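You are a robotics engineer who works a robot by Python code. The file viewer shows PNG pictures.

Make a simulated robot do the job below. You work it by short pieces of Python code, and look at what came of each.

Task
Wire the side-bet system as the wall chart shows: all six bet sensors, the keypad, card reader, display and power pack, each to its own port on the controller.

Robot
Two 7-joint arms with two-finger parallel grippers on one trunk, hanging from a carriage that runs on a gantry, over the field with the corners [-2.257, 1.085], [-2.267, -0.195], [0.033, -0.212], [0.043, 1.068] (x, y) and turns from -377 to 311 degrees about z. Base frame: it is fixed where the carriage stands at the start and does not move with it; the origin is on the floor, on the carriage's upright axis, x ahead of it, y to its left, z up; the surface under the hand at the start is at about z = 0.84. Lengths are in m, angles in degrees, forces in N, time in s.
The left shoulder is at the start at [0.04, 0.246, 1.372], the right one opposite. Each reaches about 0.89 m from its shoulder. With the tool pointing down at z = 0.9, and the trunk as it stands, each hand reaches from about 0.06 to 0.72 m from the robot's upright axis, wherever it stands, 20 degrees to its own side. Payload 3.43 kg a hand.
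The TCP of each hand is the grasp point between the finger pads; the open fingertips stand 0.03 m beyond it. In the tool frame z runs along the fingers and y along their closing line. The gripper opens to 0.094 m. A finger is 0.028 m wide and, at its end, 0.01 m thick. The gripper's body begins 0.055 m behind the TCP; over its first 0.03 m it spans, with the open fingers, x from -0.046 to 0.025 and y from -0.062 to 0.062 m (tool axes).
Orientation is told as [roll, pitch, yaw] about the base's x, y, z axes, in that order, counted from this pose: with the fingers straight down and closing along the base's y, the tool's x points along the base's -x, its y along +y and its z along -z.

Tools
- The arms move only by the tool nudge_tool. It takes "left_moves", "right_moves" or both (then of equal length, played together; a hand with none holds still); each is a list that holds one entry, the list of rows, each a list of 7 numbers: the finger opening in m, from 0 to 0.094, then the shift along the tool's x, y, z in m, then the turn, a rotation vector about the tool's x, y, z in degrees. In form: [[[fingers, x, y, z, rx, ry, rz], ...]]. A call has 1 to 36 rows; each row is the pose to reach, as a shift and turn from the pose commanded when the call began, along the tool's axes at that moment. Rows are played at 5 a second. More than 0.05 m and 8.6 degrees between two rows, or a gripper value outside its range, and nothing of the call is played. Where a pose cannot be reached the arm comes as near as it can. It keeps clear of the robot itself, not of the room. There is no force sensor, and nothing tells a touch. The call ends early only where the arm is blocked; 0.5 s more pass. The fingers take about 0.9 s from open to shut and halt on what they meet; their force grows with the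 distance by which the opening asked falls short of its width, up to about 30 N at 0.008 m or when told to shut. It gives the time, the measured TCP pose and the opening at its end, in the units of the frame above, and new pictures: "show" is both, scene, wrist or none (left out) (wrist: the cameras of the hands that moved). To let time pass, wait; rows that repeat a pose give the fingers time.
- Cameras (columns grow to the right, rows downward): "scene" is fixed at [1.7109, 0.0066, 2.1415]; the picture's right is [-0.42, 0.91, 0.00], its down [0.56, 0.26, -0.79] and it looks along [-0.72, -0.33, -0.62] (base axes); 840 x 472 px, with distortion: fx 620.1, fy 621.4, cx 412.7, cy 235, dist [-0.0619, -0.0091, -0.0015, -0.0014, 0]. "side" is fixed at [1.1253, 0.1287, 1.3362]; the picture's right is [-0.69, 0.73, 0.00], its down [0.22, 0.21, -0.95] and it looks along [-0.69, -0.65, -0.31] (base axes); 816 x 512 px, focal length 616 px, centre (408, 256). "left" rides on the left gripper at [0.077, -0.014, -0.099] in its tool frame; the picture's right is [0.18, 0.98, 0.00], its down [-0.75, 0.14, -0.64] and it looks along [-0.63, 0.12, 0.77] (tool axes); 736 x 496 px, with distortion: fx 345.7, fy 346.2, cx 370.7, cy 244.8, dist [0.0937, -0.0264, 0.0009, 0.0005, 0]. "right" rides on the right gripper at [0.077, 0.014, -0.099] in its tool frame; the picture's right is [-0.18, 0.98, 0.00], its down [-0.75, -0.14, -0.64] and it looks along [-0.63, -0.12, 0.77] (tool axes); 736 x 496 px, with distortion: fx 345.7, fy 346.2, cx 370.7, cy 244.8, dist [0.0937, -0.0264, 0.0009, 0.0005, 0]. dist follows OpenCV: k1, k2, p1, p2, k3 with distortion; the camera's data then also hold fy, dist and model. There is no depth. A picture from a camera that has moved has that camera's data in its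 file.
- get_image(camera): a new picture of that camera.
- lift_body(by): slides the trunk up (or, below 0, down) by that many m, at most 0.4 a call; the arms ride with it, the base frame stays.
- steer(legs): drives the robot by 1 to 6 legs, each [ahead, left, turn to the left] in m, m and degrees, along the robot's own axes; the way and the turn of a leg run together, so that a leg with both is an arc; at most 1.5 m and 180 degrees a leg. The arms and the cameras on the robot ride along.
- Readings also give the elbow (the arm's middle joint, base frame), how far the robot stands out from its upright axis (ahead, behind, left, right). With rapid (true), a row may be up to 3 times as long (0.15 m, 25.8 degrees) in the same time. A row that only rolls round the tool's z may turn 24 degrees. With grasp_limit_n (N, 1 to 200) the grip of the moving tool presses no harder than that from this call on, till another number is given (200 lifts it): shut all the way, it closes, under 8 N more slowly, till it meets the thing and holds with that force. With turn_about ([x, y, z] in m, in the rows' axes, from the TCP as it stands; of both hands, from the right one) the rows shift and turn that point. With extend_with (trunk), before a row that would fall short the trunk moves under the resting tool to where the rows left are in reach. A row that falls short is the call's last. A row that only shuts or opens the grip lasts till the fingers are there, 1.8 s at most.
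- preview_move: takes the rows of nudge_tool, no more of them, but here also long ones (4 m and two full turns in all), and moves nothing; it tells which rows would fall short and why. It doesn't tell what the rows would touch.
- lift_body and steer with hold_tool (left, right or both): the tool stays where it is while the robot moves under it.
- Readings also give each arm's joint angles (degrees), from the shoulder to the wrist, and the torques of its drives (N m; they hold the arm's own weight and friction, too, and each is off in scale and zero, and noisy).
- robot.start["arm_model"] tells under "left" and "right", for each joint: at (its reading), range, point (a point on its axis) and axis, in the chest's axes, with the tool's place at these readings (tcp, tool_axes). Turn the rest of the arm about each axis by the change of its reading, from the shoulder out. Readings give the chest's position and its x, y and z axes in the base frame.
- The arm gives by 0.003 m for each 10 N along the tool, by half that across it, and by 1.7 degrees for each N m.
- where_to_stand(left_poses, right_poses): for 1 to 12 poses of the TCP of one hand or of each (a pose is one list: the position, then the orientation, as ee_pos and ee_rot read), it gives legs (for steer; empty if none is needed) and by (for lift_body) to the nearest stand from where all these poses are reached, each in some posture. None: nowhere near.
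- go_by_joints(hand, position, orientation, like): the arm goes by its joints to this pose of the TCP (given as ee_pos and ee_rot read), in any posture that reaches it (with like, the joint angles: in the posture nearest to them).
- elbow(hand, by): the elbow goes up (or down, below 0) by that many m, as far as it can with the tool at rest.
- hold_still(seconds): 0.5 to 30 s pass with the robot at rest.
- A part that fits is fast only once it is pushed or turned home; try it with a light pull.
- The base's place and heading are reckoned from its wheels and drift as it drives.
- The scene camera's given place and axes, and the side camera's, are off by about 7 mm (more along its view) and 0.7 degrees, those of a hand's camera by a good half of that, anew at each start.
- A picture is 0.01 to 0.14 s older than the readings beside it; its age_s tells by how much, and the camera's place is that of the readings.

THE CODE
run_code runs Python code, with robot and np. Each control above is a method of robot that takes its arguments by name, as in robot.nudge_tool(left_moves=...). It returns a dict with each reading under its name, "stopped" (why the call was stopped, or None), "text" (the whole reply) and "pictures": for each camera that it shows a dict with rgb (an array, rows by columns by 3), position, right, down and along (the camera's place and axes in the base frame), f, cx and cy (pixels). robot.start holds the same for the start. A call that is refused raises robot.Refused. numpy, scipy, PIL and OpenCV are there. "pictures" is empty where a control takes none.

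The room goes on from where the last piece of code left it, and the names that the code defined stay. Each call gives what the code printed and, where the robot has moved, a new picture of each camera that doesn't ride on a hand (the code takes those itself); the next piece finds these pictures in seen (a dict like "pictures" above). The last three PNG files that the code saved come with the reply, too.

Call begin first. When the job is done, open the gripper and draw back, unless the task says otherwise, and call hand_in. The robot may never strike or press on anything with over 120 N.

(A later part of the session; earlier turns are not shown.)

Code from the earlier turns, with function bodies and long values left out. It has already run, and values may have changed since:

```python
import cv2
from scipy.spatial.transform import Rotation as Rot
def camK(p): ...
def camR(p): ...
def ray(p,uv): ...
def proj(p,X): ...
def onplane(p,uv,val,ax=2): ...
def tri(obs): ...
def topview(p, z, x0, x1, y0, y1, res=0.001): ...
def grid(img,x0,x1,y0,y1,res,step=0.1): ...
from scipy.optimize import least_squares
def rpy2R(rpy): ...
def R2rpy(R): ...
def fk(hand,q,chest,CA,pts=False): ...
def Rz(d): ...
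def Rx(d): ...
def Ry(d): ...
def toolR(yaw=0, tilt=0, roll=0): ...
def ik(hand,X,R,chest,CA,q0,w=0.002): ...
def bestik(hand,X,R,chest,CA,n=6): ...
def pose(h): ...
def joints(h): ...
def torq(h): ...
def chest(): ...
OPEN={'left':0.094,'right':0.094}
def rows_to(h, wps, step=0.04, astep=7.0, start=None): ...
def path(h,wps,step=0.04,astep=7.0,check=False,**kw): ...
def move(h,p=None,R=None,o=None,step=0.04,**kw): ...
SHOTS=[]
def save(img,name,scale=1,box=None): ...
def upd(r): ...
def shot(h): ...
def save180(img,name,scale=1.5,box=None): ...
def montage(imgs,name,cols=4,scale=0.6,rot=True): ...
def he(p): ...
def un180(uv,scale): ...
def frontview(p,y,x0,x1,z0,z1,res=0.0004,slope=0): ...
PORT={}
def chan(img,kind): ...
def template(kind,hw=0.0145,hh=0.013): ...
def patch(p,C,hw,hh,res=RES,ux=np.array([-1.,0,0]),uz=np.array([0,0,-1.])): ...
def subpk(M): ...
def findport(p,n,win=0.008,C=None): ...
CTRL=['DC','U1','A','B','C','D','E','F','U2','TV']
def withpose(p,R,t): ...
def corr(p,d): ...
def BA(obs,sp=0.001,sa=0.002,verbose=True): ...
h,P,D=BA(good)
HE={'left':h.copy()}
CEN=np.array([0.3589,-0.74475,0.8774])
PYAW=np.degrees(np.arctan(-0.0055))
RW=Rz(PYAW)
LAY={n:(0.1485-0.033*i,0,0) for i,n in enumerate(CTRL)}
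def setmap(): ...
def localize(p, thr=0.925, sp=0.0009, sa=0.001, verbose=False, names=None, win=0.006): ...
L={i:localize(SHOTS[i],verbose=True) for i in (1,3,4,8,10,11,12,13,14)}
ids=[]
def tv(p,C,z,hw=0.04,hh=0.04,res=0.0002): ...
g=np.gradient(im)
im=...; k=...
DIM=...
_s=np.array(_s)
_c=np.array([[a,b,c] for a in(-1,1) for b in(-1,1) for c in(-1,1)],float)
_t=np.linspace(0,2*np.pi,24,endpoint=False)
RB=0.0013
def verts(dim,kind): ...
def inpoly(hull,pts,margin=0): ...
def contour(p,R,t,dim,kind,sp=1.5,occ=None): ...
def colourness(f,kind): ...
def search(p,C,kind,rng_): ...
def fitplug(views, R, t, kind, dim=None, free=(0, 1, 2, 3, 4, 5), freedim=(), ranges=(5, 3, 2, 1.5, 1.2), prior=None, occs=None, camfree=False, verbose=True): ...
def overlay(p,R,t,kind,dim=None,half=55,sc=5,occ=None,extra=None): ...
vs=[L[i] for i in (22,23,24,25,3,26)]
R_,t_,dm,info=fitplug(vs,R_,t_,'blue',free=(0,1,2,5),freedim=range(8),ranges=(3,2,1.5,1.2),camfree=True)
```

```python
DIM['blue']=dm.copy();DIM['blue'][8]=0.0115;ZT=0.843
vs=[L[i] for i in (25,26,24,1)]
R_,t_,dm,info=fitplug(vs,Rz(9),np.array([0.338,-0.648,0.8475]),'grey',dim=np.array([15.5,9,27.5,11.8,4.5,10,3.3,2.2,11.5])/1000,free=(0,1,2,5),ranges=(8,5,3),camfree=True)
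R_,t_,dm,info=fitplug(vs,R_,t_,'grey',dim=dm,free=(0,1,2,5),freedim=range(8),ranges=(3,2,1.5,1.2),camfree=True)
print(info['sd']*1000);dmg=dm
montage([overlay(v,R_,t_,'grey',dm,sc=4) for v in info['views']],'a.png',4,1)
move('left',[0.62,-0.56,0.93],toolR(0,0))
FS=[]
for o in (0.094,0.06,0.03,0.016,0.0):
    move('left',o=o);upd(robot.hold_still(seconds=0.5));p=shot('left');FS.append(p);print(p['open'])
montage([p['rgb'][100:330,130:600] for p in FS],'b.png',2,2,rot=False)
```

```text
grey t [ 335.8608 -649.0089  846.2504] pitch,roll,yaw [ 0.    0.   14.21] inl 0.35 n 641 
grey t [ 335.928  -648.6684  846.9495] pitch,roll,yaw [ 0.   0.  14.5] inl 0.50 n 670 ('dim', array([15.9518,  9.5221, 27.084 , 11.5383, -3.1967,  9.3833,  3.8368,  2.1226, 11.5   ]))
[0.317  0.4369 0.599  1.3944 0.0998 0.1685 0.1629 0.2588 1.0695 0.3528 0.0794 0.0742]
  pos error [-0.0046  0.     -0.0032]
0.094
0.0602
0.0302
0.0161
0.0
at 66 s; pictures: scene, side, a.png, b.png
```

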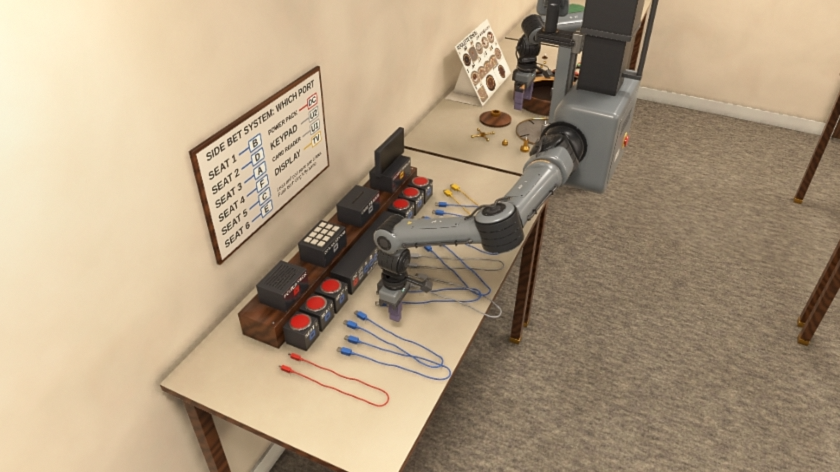

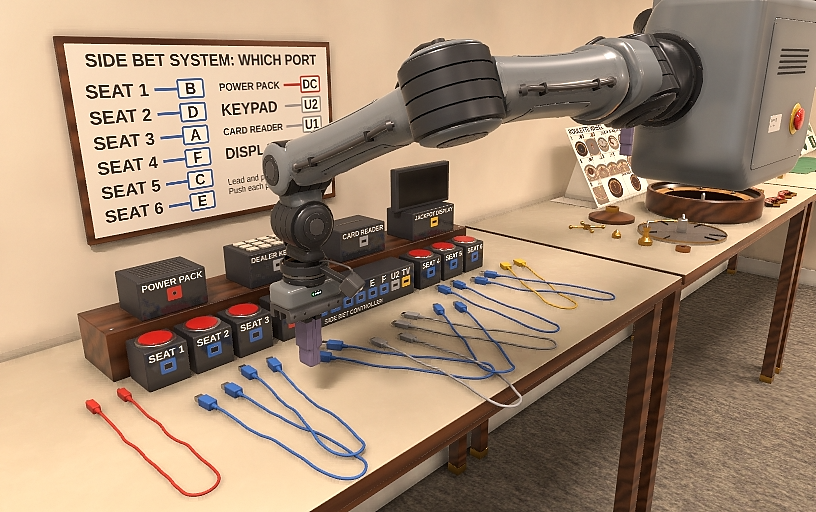

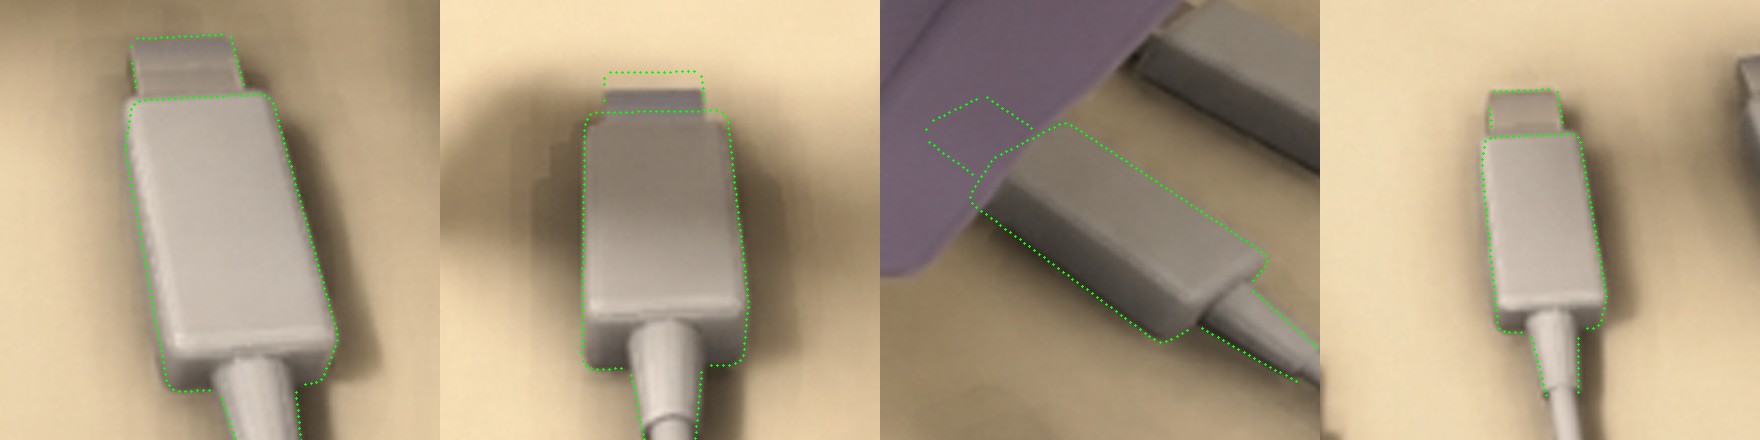

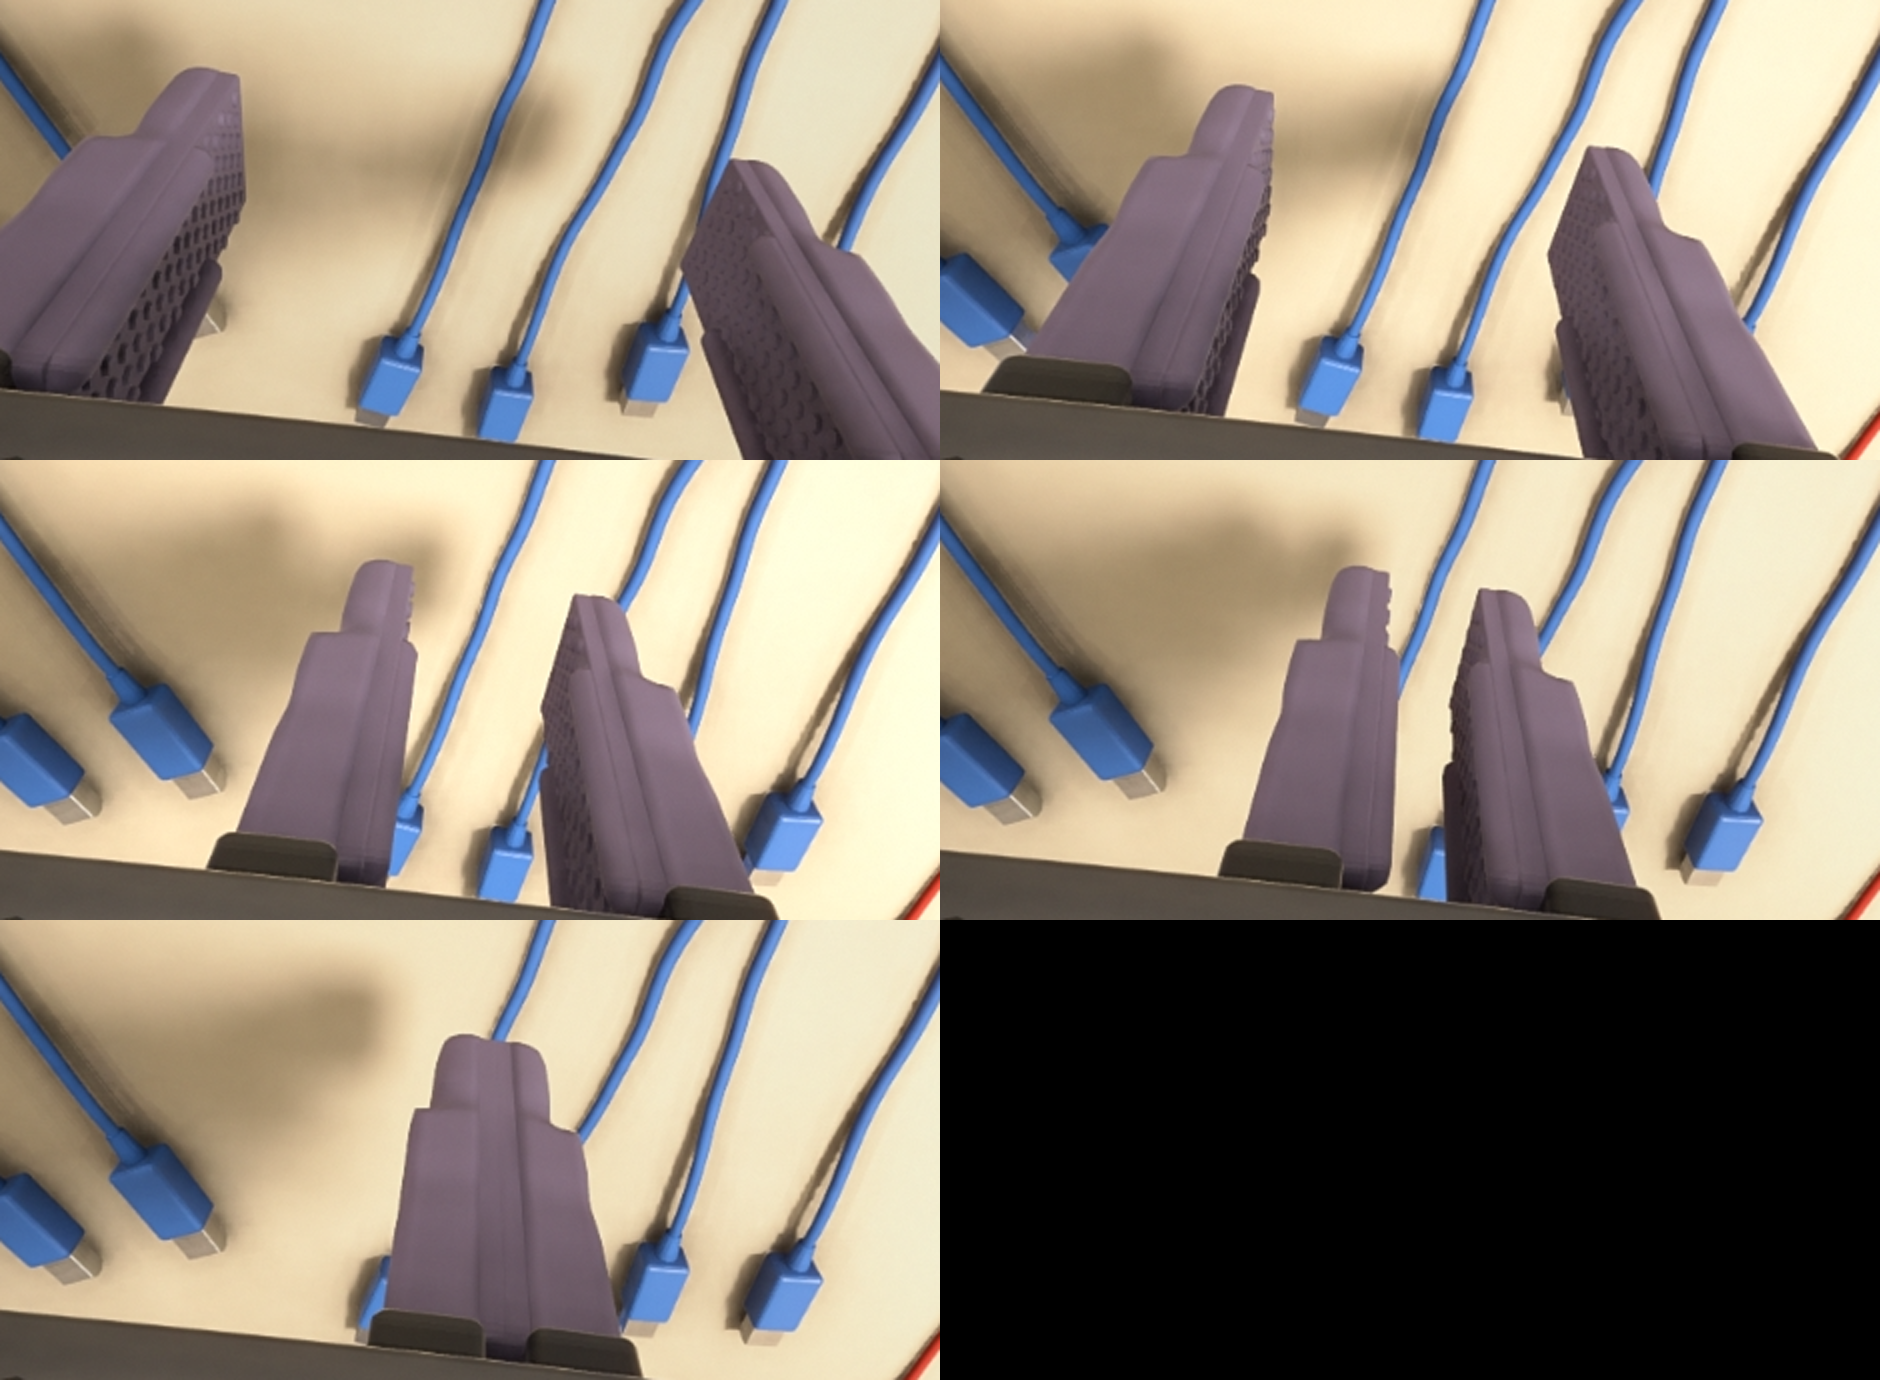

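```python
def nominal(hand):
    S=[p for p in SHOTS if p['hand']==hand]
    t=np.mean([p['R'].T@(p['position']-p['tcp']) for p in S],0)
    R=Rot.from_matrix([p['R'].T@camR(p) for p in S]).mean().as_matrix()
    return R,t
Rn,tn=nominal('left');print(tn,Rn.T)
TC={'left':(Rn@Rot.from_rotvec(HE['left'][3:]).as_matrix(),tn+Rn@HE['left'][:3])}
print(TC['left'][1])
def intool(p): return withpose(p,*TC[p['hand']])
def toolpose(q):
    Rc,tc=TC[q['hand']];R=camR(q)@Rc.T;return q['position']-R@tc,R
def crop(p,c,half=12,sc=16):
    M=np.array([[sc,0,-(c[0]-half)*sc],[0,sc,-(c[1]-half)*sc]],float)
    im=cv2.warpAffine(p['rgb'],M,(2*half*sc+1,2*half*sc+1),flags=cv2.INTER_CUBIC)
    cv2.drawMarker(im,(half*sc,half*sc),(0,255,0),cv2.MARKER_CROSS,14,1);return im
pts=[(0,(250,137),-1),(0,(495.5,179),1),(0,(252.5,200),-1),(0,(470.5,232),1),(2,(336,152),-1),(2,(417.5,167),1),(2,(400,223),1),(3,(354.5,156),-1),(3,(399.5,164),1),(4,(377,160),0)]
for i,uv,s in pts: print(i,uv,onplane(intool(FS[i]),uv,s*FS[i]['open']/2,1)*1000)
montage([crop(FS[i],uv,10,16) for i,uv,s in pts],'a.png',5,1,False)
for uv in [(197,168),(160,168)]: print(onplane(intool(FS[0]),uv,0.014,0)*1000)
for uv in [(337,195),(346,194),(405,201),(420,206)]: print(onplane(intool(FS[4]),uv,0.014,0)*1000)
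def search(p,C,kind,rng_):
    s=np.arange(-rng_-1.5,rng_+1.51,0.25);pts=C[:,None,3:5]+C[:,None,5:7]*s[None,:,None]
    f=p['rgb'].astype(np.float32)
    pr=cv2.remap(f,pts[...,0].astype(np.float32),pts[...,1].astype(np.float32),cv2.INTER_CUBIC,borderMode=cv2.BORDER_REPLICATE)
    d=np.linalg.norm(pr[:,4:]-pr[:,:-4],axis=2)[:,4:-4];ss=s[6:-6]
    sc_=d**0.7*np.exp(-0.5*(ss/(rng_*0.8))**2)
    cn=colourness(pr,kind);dc=(cn[:,:-12]-cn[:,12:])
    isb=(C[:,7]!=1)[:,None]
    if kind!='grey': sc_=np.where(isb,sc_*np.clip(dc/0.1,0.05,1),sc_)
    else: sc_=np.where(isb,sc_*np.clip(np.abs(dc)/0.06,0.1,1)**1.5,sc_)
    pk=np.zeros_like(d,bool);pk[:,1:-1]=(d[:,1:-1]>=d[:,2:])&(d[:,1:-1]>d[:,:-2])
    sc_=sc_*pk;j=np.clip(sc_.argmax(1),1,d.shape[1]-2);ii=np.arange(len(j))
    a,b,c=d[ii,j-1],d[ii,j],d[ii,j+1];o=ss[j]+0.25*np.clip(0.5*(a-c)/(a-2*b+c-1e-9),-1,1)
    w=np.clip((b-4)/16,0,1)*(sc_[ii,j]>0)
    return C[:,3:5]+C[:,5:7]*o[:,None],w
vs=[L[i] for i in (25,26,1)]
R_,t_,dm,info=fitplug(vs,Rz(14.5),np.array([0.336,-0.647,0.848]),'grey',dim=np.array([15.8,10,27.5,11.8,4.4,10,3.6,2.2,11.5])/1000,free=(0,1,2,5),ranges=(5,3),camfree=True)
R_,t_,dm,info=fitplug(vs,R_,t_,'grey',dim=dm,free=(0,1,2,5),freedim=(0,1,2,3,5,6,7),ranges=(3,2,1.5,1.2),camfree=True)
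ims=[overlay(v,R_,t_,'grey',dm,sc=4) for v in info['views']]
vs=[L[i] for i in (24,25,26,1,4)]
X=onplane(L[25],(185+0,123),0.85);print(X)
R_,t_,dm2,info=fitplug(vs,Rz(-4),np.array([0.4235,-0.620,0.848]),'grey',dim=dm,free=(0,1,2,5),ranges=(8,5,3),camfree=True)
R_,t_,dm2,info=fitplug(vs,R_,t_,'grey',dim=dm,free=(0,1,2,5),freedim=(0,1,2,3,5,6,7),ranges=(3,2,1.5,1.2),camfree=True)
montage(ims+[overlay(v,R_,t_,'grey',dm2,sc=4) for v in info['views']],'b.png',4,1)
```

```text
[ 0.0769 -0.0141 -0.0992] [[ 0.1841  0.9829  0.0002]
 [-0.7539  0.1413 -0.6416]
 [-0.6307  0.118   0.767 ]]
[ 0.0746 -0.0143 -0.0985]
0 (250, 137) [ 17.8853 -47.      21.7025]
0 (495.5, 179) [16.035  47.     25.1238]
0 (252.5, 200) [ -7.9193 -47.      20.7772]
0 (470.5, 232) [-10.8474  47.      25.2002]
2 (336, 152) [ 54.6835 -15.1    -56.2212]
2 (417.5, 167) [16.2181 15.1    24.4213]
2 (400, 223) [-12.23    15.1     26.2444]
3 (354.5, 156) [-2.7808 -8.05   64.9778]
3 (399.5, 164) [15.9703  8.05   24.9837]
4 (377, 160) [12.4307 -0.     32.6674]
[ 14.     -57.9335   1.7546]
[ 14.     -66.916   -1.6824]
[ 14.     -14.1775  -0.918 ]
[ 14.     -11.2947   0.5527]
[14.      8.8896  1.8923]
[14.     13.9567  0.1604]
grey t [ 335.8354 -649.8909  844.3459] pitch,roll,yaw [ 0.    0.   14.71] inl 0.45 n 492 
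grey t [ 335.8819 -646.9482  849.5432] pitch,roll,yaw [ 0.    0.   14.91] inl 0.64 n 498 ('dim', array([16.2484,  9.3244, 26.5725, 11.7614,  4.4   ,  8.7577,  3.5165,  2.2681, 11.5   ]))
[ 0.2808 -0.6523  0.85  ]
grey t [ 423.4552 -623.1807  849.0353] pitch,roll,yaw [ 0.    0.   -2.66] inl 0.34 n 1059 
grey t [ 423.4503 -623.5368  849.2411] pitch,roll,yaw [ 0.    0.   -2.27] inl 0.36 n 1060 ('dim', array([16.3981,  7.7084, 26.5833, 12.3181,  4.4   ,  8.2988,  2.9475,  2.6058, 11.5   ]))
at 66 s; pictures: a.png, b.png
```

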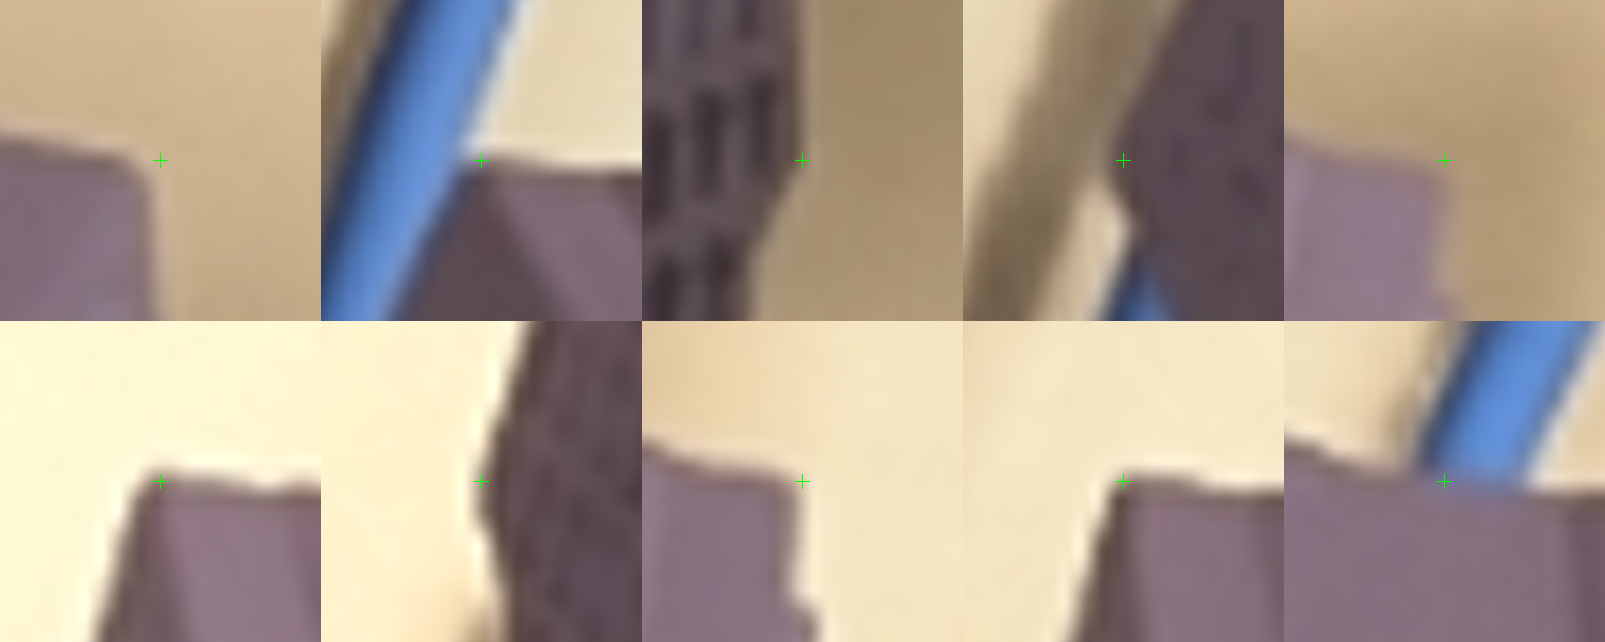

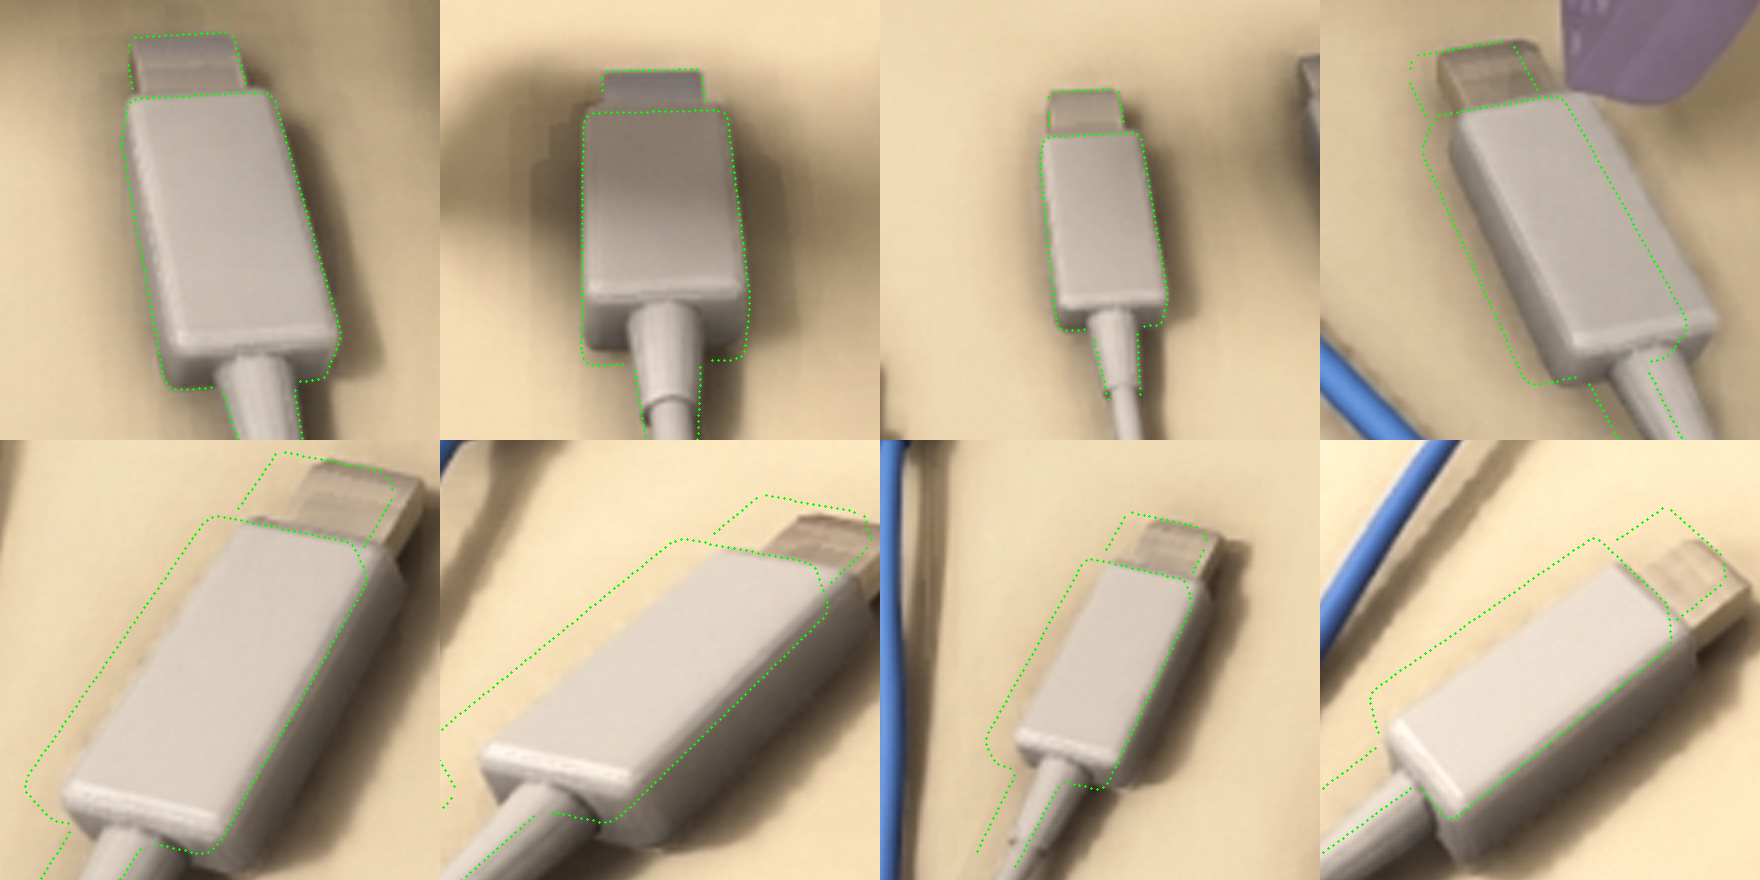

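```python
rear=[(0,(248.95,137.3),-1),(0,(495.1,178.8),1),(2,(336.05,152.75),-1),(2,(417.0,166.6),1),(3,(354.05,156.0),-1),(3,(399.3,164.05),1)]
front=[(0,(252.55,200.6),-1),(0,(469.55,232.75),1),(2,(400,223.9),1)]
def ff(x):
    r=[proj(intool(FS[i]),[x[0],x[3]+s*FS[i]['open']/2,x[2]])-uv for i,uv,s in rear]+[proj(intool(FS[i]),[x[1],x[3]+s*FS[i]['open']/2,x[4]])-uv for i,uv,s in front]
    return np.concatenate(r)
s=least_squares(ff,[0.014,-0.014,0.025,0,0.025],x_scale=0.001);print(s.x*1000,s.fun.round(2))
FG={'left':dict(xr=s.x[0],xf=s.x[1],zt=max(s.x[2],s.x[4]),yc=s.x[3])}
CMD={h:pose(h) for h in('left','right')}
def resync(h,g=1.0):
    p,R=CMD[h];pm,Rm=pose(h)
    CMD[h]=(p+g*(pm-p),R@Rot.from_rotvec(g*Rot.from_matrix(R.T@Rm).as_rotvec()).as_matrix())
def path(h,wps,step=0.04,astep=7.0,check=False,sync=0.0,**kw):
    rows,oc=rows_to(h,wps,step,astep,start=CMD[h])
    if check:
        t=robot.preview_move(**{h+'_moves':[rows]})['text'];print(t);return t
    r=upd(robot.nudge_tool(**{h+'_moves':[rows]},**kw));OPEN[h]=oc
    p,R=CMD[h];l=np.array(rows[-1]);CMD[h]=(p+R@l[1:4],R@Rot.from_rotvec(np.radians(l[4:])).as_matrix())
    e=pose(h)[0]-CMD[h][0]
    if r.get('stopped') or 'short' in r['text'] or np.linalg.norm(e)>0.008:
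        print('  !! deviation',e*1000,[x for x in r['text'].split('\n') if 'short' in x or 'block' in x]);resync(h)
    elif sync: resync(h,sync)
    return r
def move(h,p=None,R=None,o=None,step=0.04,**kw): return path(h,[(p,R,o)],step,**kw)
def rest(t=0.5): return upd(robot.hold_still(seconds=t))
def look(h='left',verbose=True,**kw):
    p=shot(h);q=localize(p,**kw);q['cmd']=CMD[h];L[p['id']]=q
    X,R=toolpose(q)
    if verbose: print('look',p['id'],q['ports'],'vis-cmd mm',((X-CMD[h][0])*1000).round(2),'deg',np.degrees(Rot.from_matrix(R@CMD[h][1].T).as_rotvec()).round(2),'meas-cmd',((pose(h)[0]-CMD[h][0])*1000).round(1))
    return q
r=upd(robot.go_by_joints(hand='left',position=[0.70,-0.64,0.93],orientation=list(R2rpy(toolR(0,20))),like=list(joints('left'))))
CMD['left']=(np.array([0.70,-0.64,0.93]),toolR(0,20));print(joints('left'))
move('left',o=0.094);rest();q=look()
move('left',[0.72,-0.645,0.905]);rest();q2=look()
path('left',[([0.75,-0.64,0.871],None,None),([0.75,-0.64,0.91],None,None),([0.749,-0.725,0.9],None,None)],check=True)
print(joints('left'))
montage([q['rgb'],q2['rgb']],'a.png',2,1.25)
```

```text
[ 16.9841 -10.3748  23.1313  -0.9597  23.5557] [-0.58  0.01  0.47  0.2   1.38  0.41 -1.04 -0.23  2.11  0.38 -1.32 -0.64 -0.5   0.42  0.09  0.38 -0.74 -0.98]
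[ 54.   90.7 -78.1  78.8 -46.6   7.8  84. ]
look 32 ['S1', 'S2'] vis-cmd mm [-0.28  0.77 -0.48] deg [ 0.06 -0.16  0.02] meas-cmd [ 0.4  0.4 -0.9]
look 33 ['S1', 'S2'] vis-cmd mm [-0.14  0.75 -0.52] deg [ 0.07 -0.03  0.03] meas-cmd [ 0.   0.2 -0.2]
every row is in reach
[ 52.1  86.9 -79.1  71.2 -43.8  10.1  81.2]
at 71 s; pictures: scene, side, a.png
```

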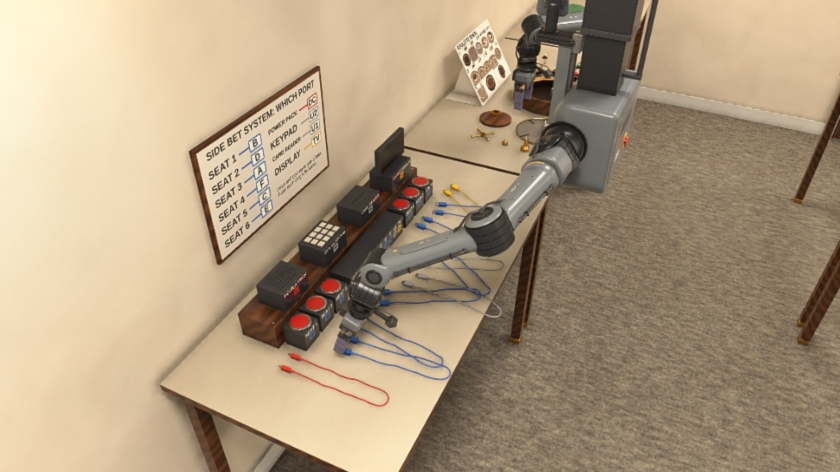

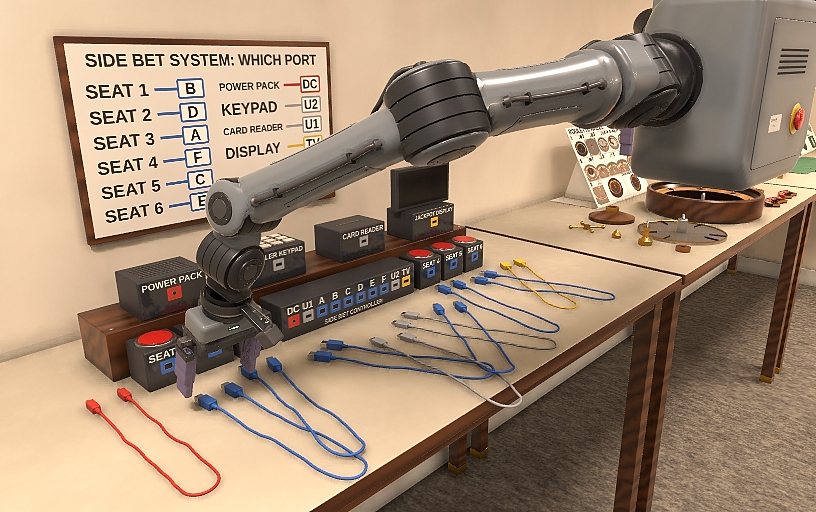

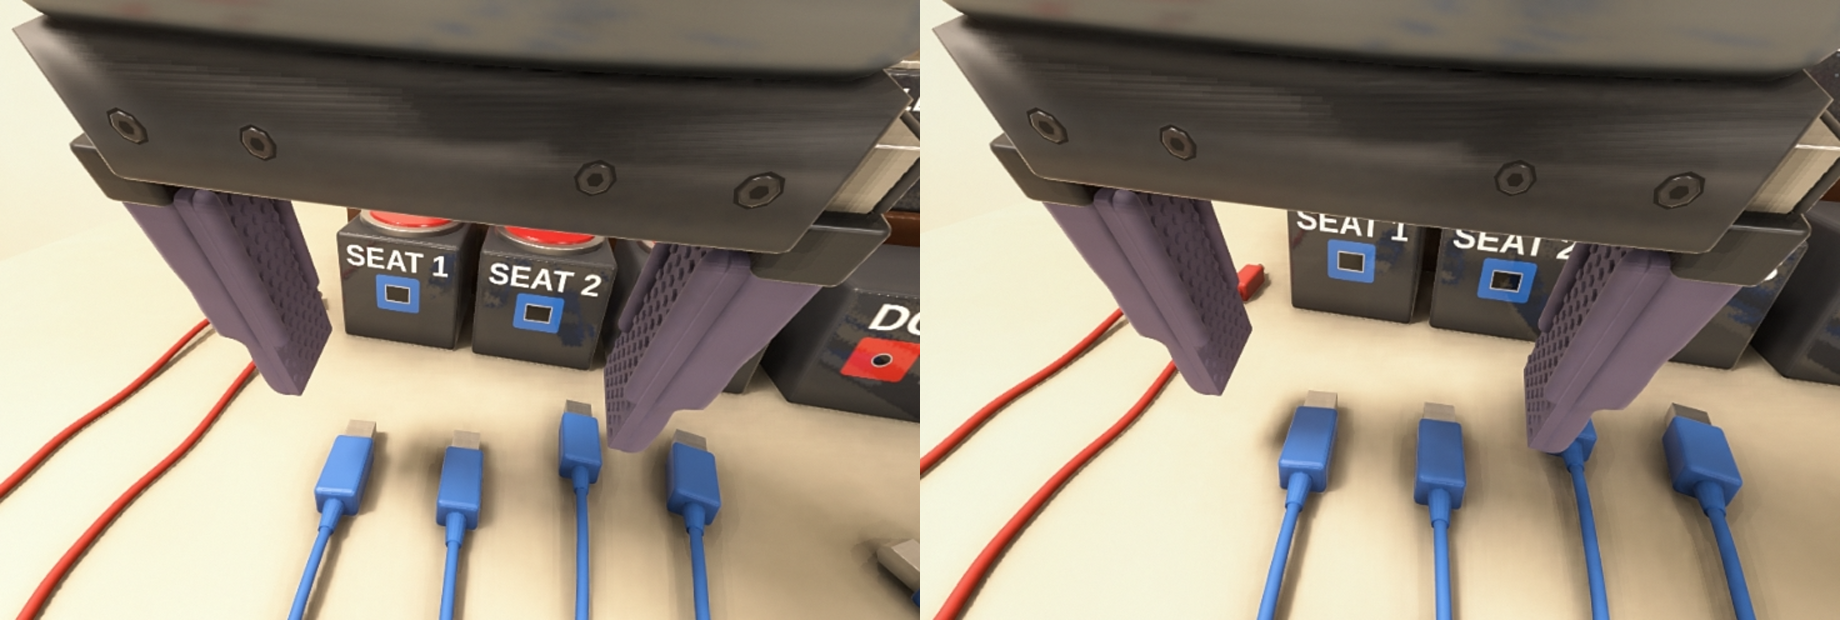

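```python
def ff(x):
    r=[proj(intool(FS[i]),[x[0],x[3]+s*(FS[i]['open']/2+x[5]),x[2]])-uv for i,uv,s in rear]+[proj(intool(FS[i]),[x[1],x[3]+s*(FS[i]['open']/2+x[5]),x[4]])-uv for i,uv,s in front]
    return np.concatenate(r)
s=least_squares(ff,[0.014,-0.014,0.025,0,0.025,0],x_scale=0.001);print(s.x*1000,s.fun.round(2))
FG={'left':dict(xr=s.x[0],xf=s.x[1],zt=max(s.x[2],s.x[4]),yc=s.x[3])}
def handmask(p,dil=2):
    # fingers and gripper body in a hand picture, from the pad geometry
    g=FG[p['hand']];q=intool(p);m=np.zeros(p['rgb'].shape[:2],np.uint8);o=p['open']/2+0.0003
    for s_ in(-1,1):
        for (z0,z1,th,ex) in[(-0.001,g['zt'],0.0095,0),(-0.018,0.003,0.0145,0.0),(-0.052,-0.012,0.02,0.0)]:
            V=np.array([[x,g['yc']+s_*y,z] for x in(g['xf']-ex,g['xr']+ex) for y in(o,o+th) for z in np.linspace(z0,z1,4)])
            cv2.fillConvexPoly(m,cv2.convexHull(np.round(proj(q,V)).astype(np.int32)),1)
    H,W=m.shape
    pl=np.array([[0,268],[100,293],[640,352],[735,365],[735,495],[0,495]]) if p['hand']=='left' else np.array([[0,365],[95,350],[600,288],[735,265],[735,495],[0,495]])
    cv2.fillPoly(m,[pl.astype(np.int32)],1)
    return cv2.dilate(m,np.ones((2*dil+1,2*dil+1),np.uint8))>0
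def coarse(q,kind,xy,yaw,rad=0.015,yr=20):
    f=cv2.GaussianBlur(q['rgb'].astype(np.float32),(0,0),0.8);cn=colourness(f,kind);occ=handmask(q,1) if q['hand'] in FG else np.zeros(cn.shape,bool)
    if kind=='grey': cn=-np.abs(cn+0.03)*4
    dim=DIM[kind];z=ZT+dim[1]/2+0.0002;best=[]
    g=np.arange(-rad,rad+1e-9,0.001);DX,DY=[a.ravel() for a in np.meshgrid(g,g)]
    for yw in np.arange(yaw-yr,yaw+yr+1,4):
        R=Rz(yw);c=np.array([xy[0],xy[1],z]);t=c-R@np.array([0,dim[2]/2,0])
        C=contour(q,R,t,dim,kind,sp=2.5);C=C[C[:,7]!=1]
        if len(C)<10: continue
        du=proj(q,c+np.c_[DX,DY,0*DX])-proj(q,c)
        def smp(o):
            U=np.round(C[None,:,3:5]+C[None,:,5:7]*o+du[:,None,:]).astype(int);U=np.clip(U,0,[cn.shape[1]-1,cn.shape[0]-1]);return cn[U[...,1],U[...,0]],occ[U[...,1],U[...,0]]
        a,oa=smp(-2.5);b,ob=smp(2.5);sc_=(np.clip(a-b,-0.2,0.2)*~(oa|ob)).mean(1);k=sc_.argmax()
        best.append((sc_[k],yw,t+[DX[k],DY[k],0]))
    return max(best,key=lambda b:b[0])
def findplug(qs,kind,xy,yaw,rad=0.015,yr=20,free=(0,1,5),verbose=True):
    s_,yw,t=coarse(qs[0],kind,xy,yaw,rad,yr)
    R,t,_,info=fitplug(qs,Rz(yw),t,kind,free=free,ranges=(4,2.5,1.5,1.2),occs=[handmask(q) if q['hand'] in FG else None for q in qs],verbose=verbose,camfree=len(qs)>1)
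    return R,t,info
ims=[]
for xy,yw in [((0.748,-0.65),0),((0.70,-0.652),0),((0.65,-0.685),-10),((0.606,-0.675),-15)]:
    R_,t_,info=findplug([q,q2],'blue',xy,yw,free=(0,1,2,3,4,5));ims.append(overlay(info['views'][1],R_,t_,'blue',sc=4,occ=handmask(q2)))
montage(ims,'a.png',4,1)
im=FS[3]['rgb'].copy();m=handmask(FS[3],0);im[m]=im[m]//2+np.array([0,100,0],np.uint8);save(im,'b.png',1.5)
```

```text
[ 15.7026 -12.1156  25.8322  -0.7174  26.0596   0.8292] [-0.12  0.1  -0.17  0.1  -0.05  0.17  0.05 -0.05  0.29  0.08  0.18 -0.38 -0.24  0.45 -0.26  0.32  0.33 -0.82]
blue t [ 741.6774 -659.7768  849.651 ] pitch,roll,yaw [0.06 0.35 5.28] inl 0.81 n 327 
blue t [ 695.3607 -663.4741  849.6781] pitch,roll,yaw [-0.16  0.45  2.99] inl 0.81 n 332 
blue t [ 646.2507 -694.589   850.1842] pitch,roll,yaw [ 0.6  -0.25 -2.4 ] inl 0.93 n 162 
blue t [ 599.5538 -687.0782  849.472 ] pitch,roll,yaw [  0.11   0.39 -13.15] inl 0.85 n 318
at 71 s; pictures: a.png, b.png
```

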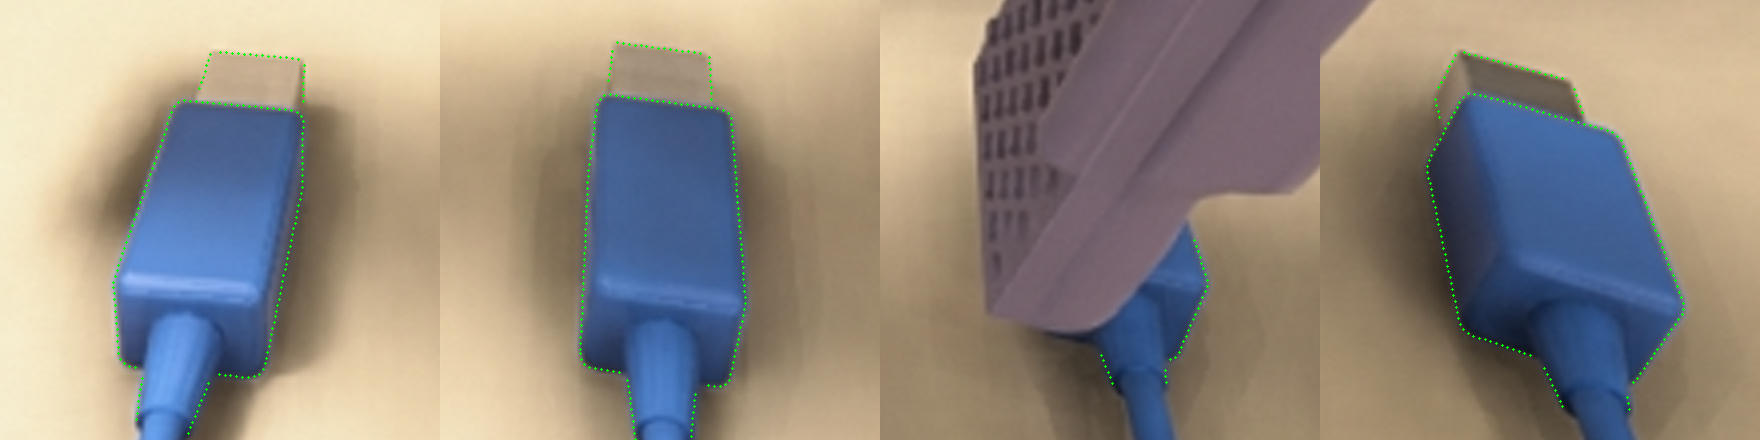

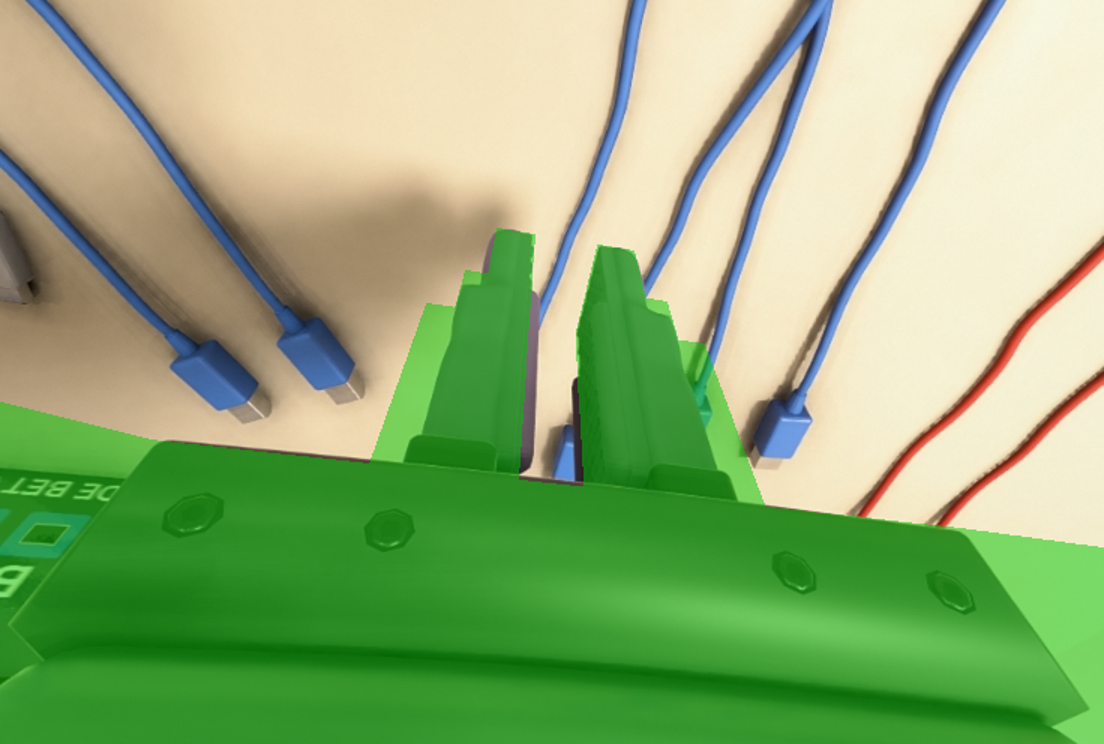

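```python
def handmask(p,dil=2):
    g=FG[p['hand']];q=intool(p);m=np.zeros(p['rgb'].shape[:2],np.uint8);o=p['open']/2+0.0006
    for s_ in(-1,1):
        for (z0,z1,th,ex,inn) in[(-0.001,g['zt'],0.0105,0,0),(-0.018,0.003,0.015,0.001,0.0012),(-0.052,-0.012,0.019,0.001,0.0012)]:
            V=np.array([[x,g['yc']+s_*y,z] for x in(g['xf']-ex,g['xr']+ex) for y in(o-inn,o+th) for z in np.linspace(z0,z1,4)])
            cv2.fillConvexPoly(m,cv2.convexHull(np.round(proj(q,V)).astype(np.int32)),1)
    pl=np.array([[0,268],[100,291],[640,350],[735,365],[735,495],[0,495]]) if p['hand']=='left' else np.array([[0,365],[95,350],[600,288],[735,265],[735,495],[0,495]])
    cv2.fillPoly(m,[pl.astype(np.int32)],1)
    return cv2.dilate(m,np.ones((2*dil+1,2*dil+1),np.uint8))>0
def yawof(R): return np.degrees(np.arctan2(-R[0,1],R[1,1]))
def grasp_pose(Rp,tp,tilt,back=0.003,clear=0.0015,h='left'):
    g=FG[h];yw=yawof(Rp);R=toolR(yw,tilt)
    Ff=R@np.array([g['xf'],g['yc'],g['zt']]);Fr=R@np.array([g['xr'],g['yc'],g['zt']])
    X=tp+Rz(yw)@np.array([0,back,0])-Ff;X[2]=ZT+clear-min(Fr[2],Ff[2])
    return X,R
def off(q): return toolpose(q)[0]-q['cmd'][0]
def refit(q,Rp,tp,kind,free=(0,1,5),**kw):
    return fitplug([q],Rp,tp,kind,free=free,ranges=(4,2.5,1.5,1.2),occs=[handmask(q)],**kw)
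Rp,tp,info=findplug([q,q2],'blue',(0.742,-0.646),5)
X,R=grasp_pose(Rp,tp,20);print(X)
o_=off(q2)
path('left',[(X-o_+[0,0,0.03],R,0.036),(X-o_+[0,0,0.012],R,0.036)]);rest();qa=look()
Rp,tp,_,info=refit(qa,Rp,tp,'blue');X,R=grasp_pose(Rp,tp,20);print(X,off(qa))
move('left',X-off(qa),R,step=0.006);rest();qb=look()
Rp2,tp2,_,info=refit(qb,Rp,tp,'blue');refit(qb,Rp,tp,'blue',free=range(6));print(torq('left'))
montage([qa['rgb'],qb['rgb']],'a.png',2,1.25)
montage([overlay(qa,Rp,tp,'blue',occ=handmask(qa)),overlay(qb,Rp2,tp2,'blue',occ=handmask(qb))],'b.png',2,1)
```

```text
blue t [ 741.6593 -659.7107  849.8967] pitch,roll,yaw [0.   0.   5.29] inl 0.80 n 326 
[ 0.7402 -0.6364  0.8744]
look 34 [] vis-cmd mm [ 1.22 -0.55 -0.43] deg [ 0.12  0.07 -0.17] meas-cmd [ 0.2 -0.9  0.1]
blue t [ 742.1534 -659.594   849.8967] pitch,roll,yaw [0.  0.  5.1] inl 0.69 n 159 
[ 0.7408 -0.6363  0.8744] [ 0.0012 -0.0005 -0.0004]
look 35 [] vis-cmd mm [ 1.11  0.27 -1.04] deg [0.18 0.1  0.22] meas-cmd [ 1.8 -0.  -0.1]
blue t [ 740.9183 -659.4174  849.8967] pitch,roll,yaw [0.   0.   5.78] inl 0.73 n 153 
blue t [ 741.1286 -660.4989  849.1517] pitch,roll,yaw [0.33 1.1  5.56] inl 0.78 n 153 
[ 6.93 12.35  9.07 -1.24  0.45  0.09  0.22]
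at 74 s; pictures: scene, side, a.png, b.png
```

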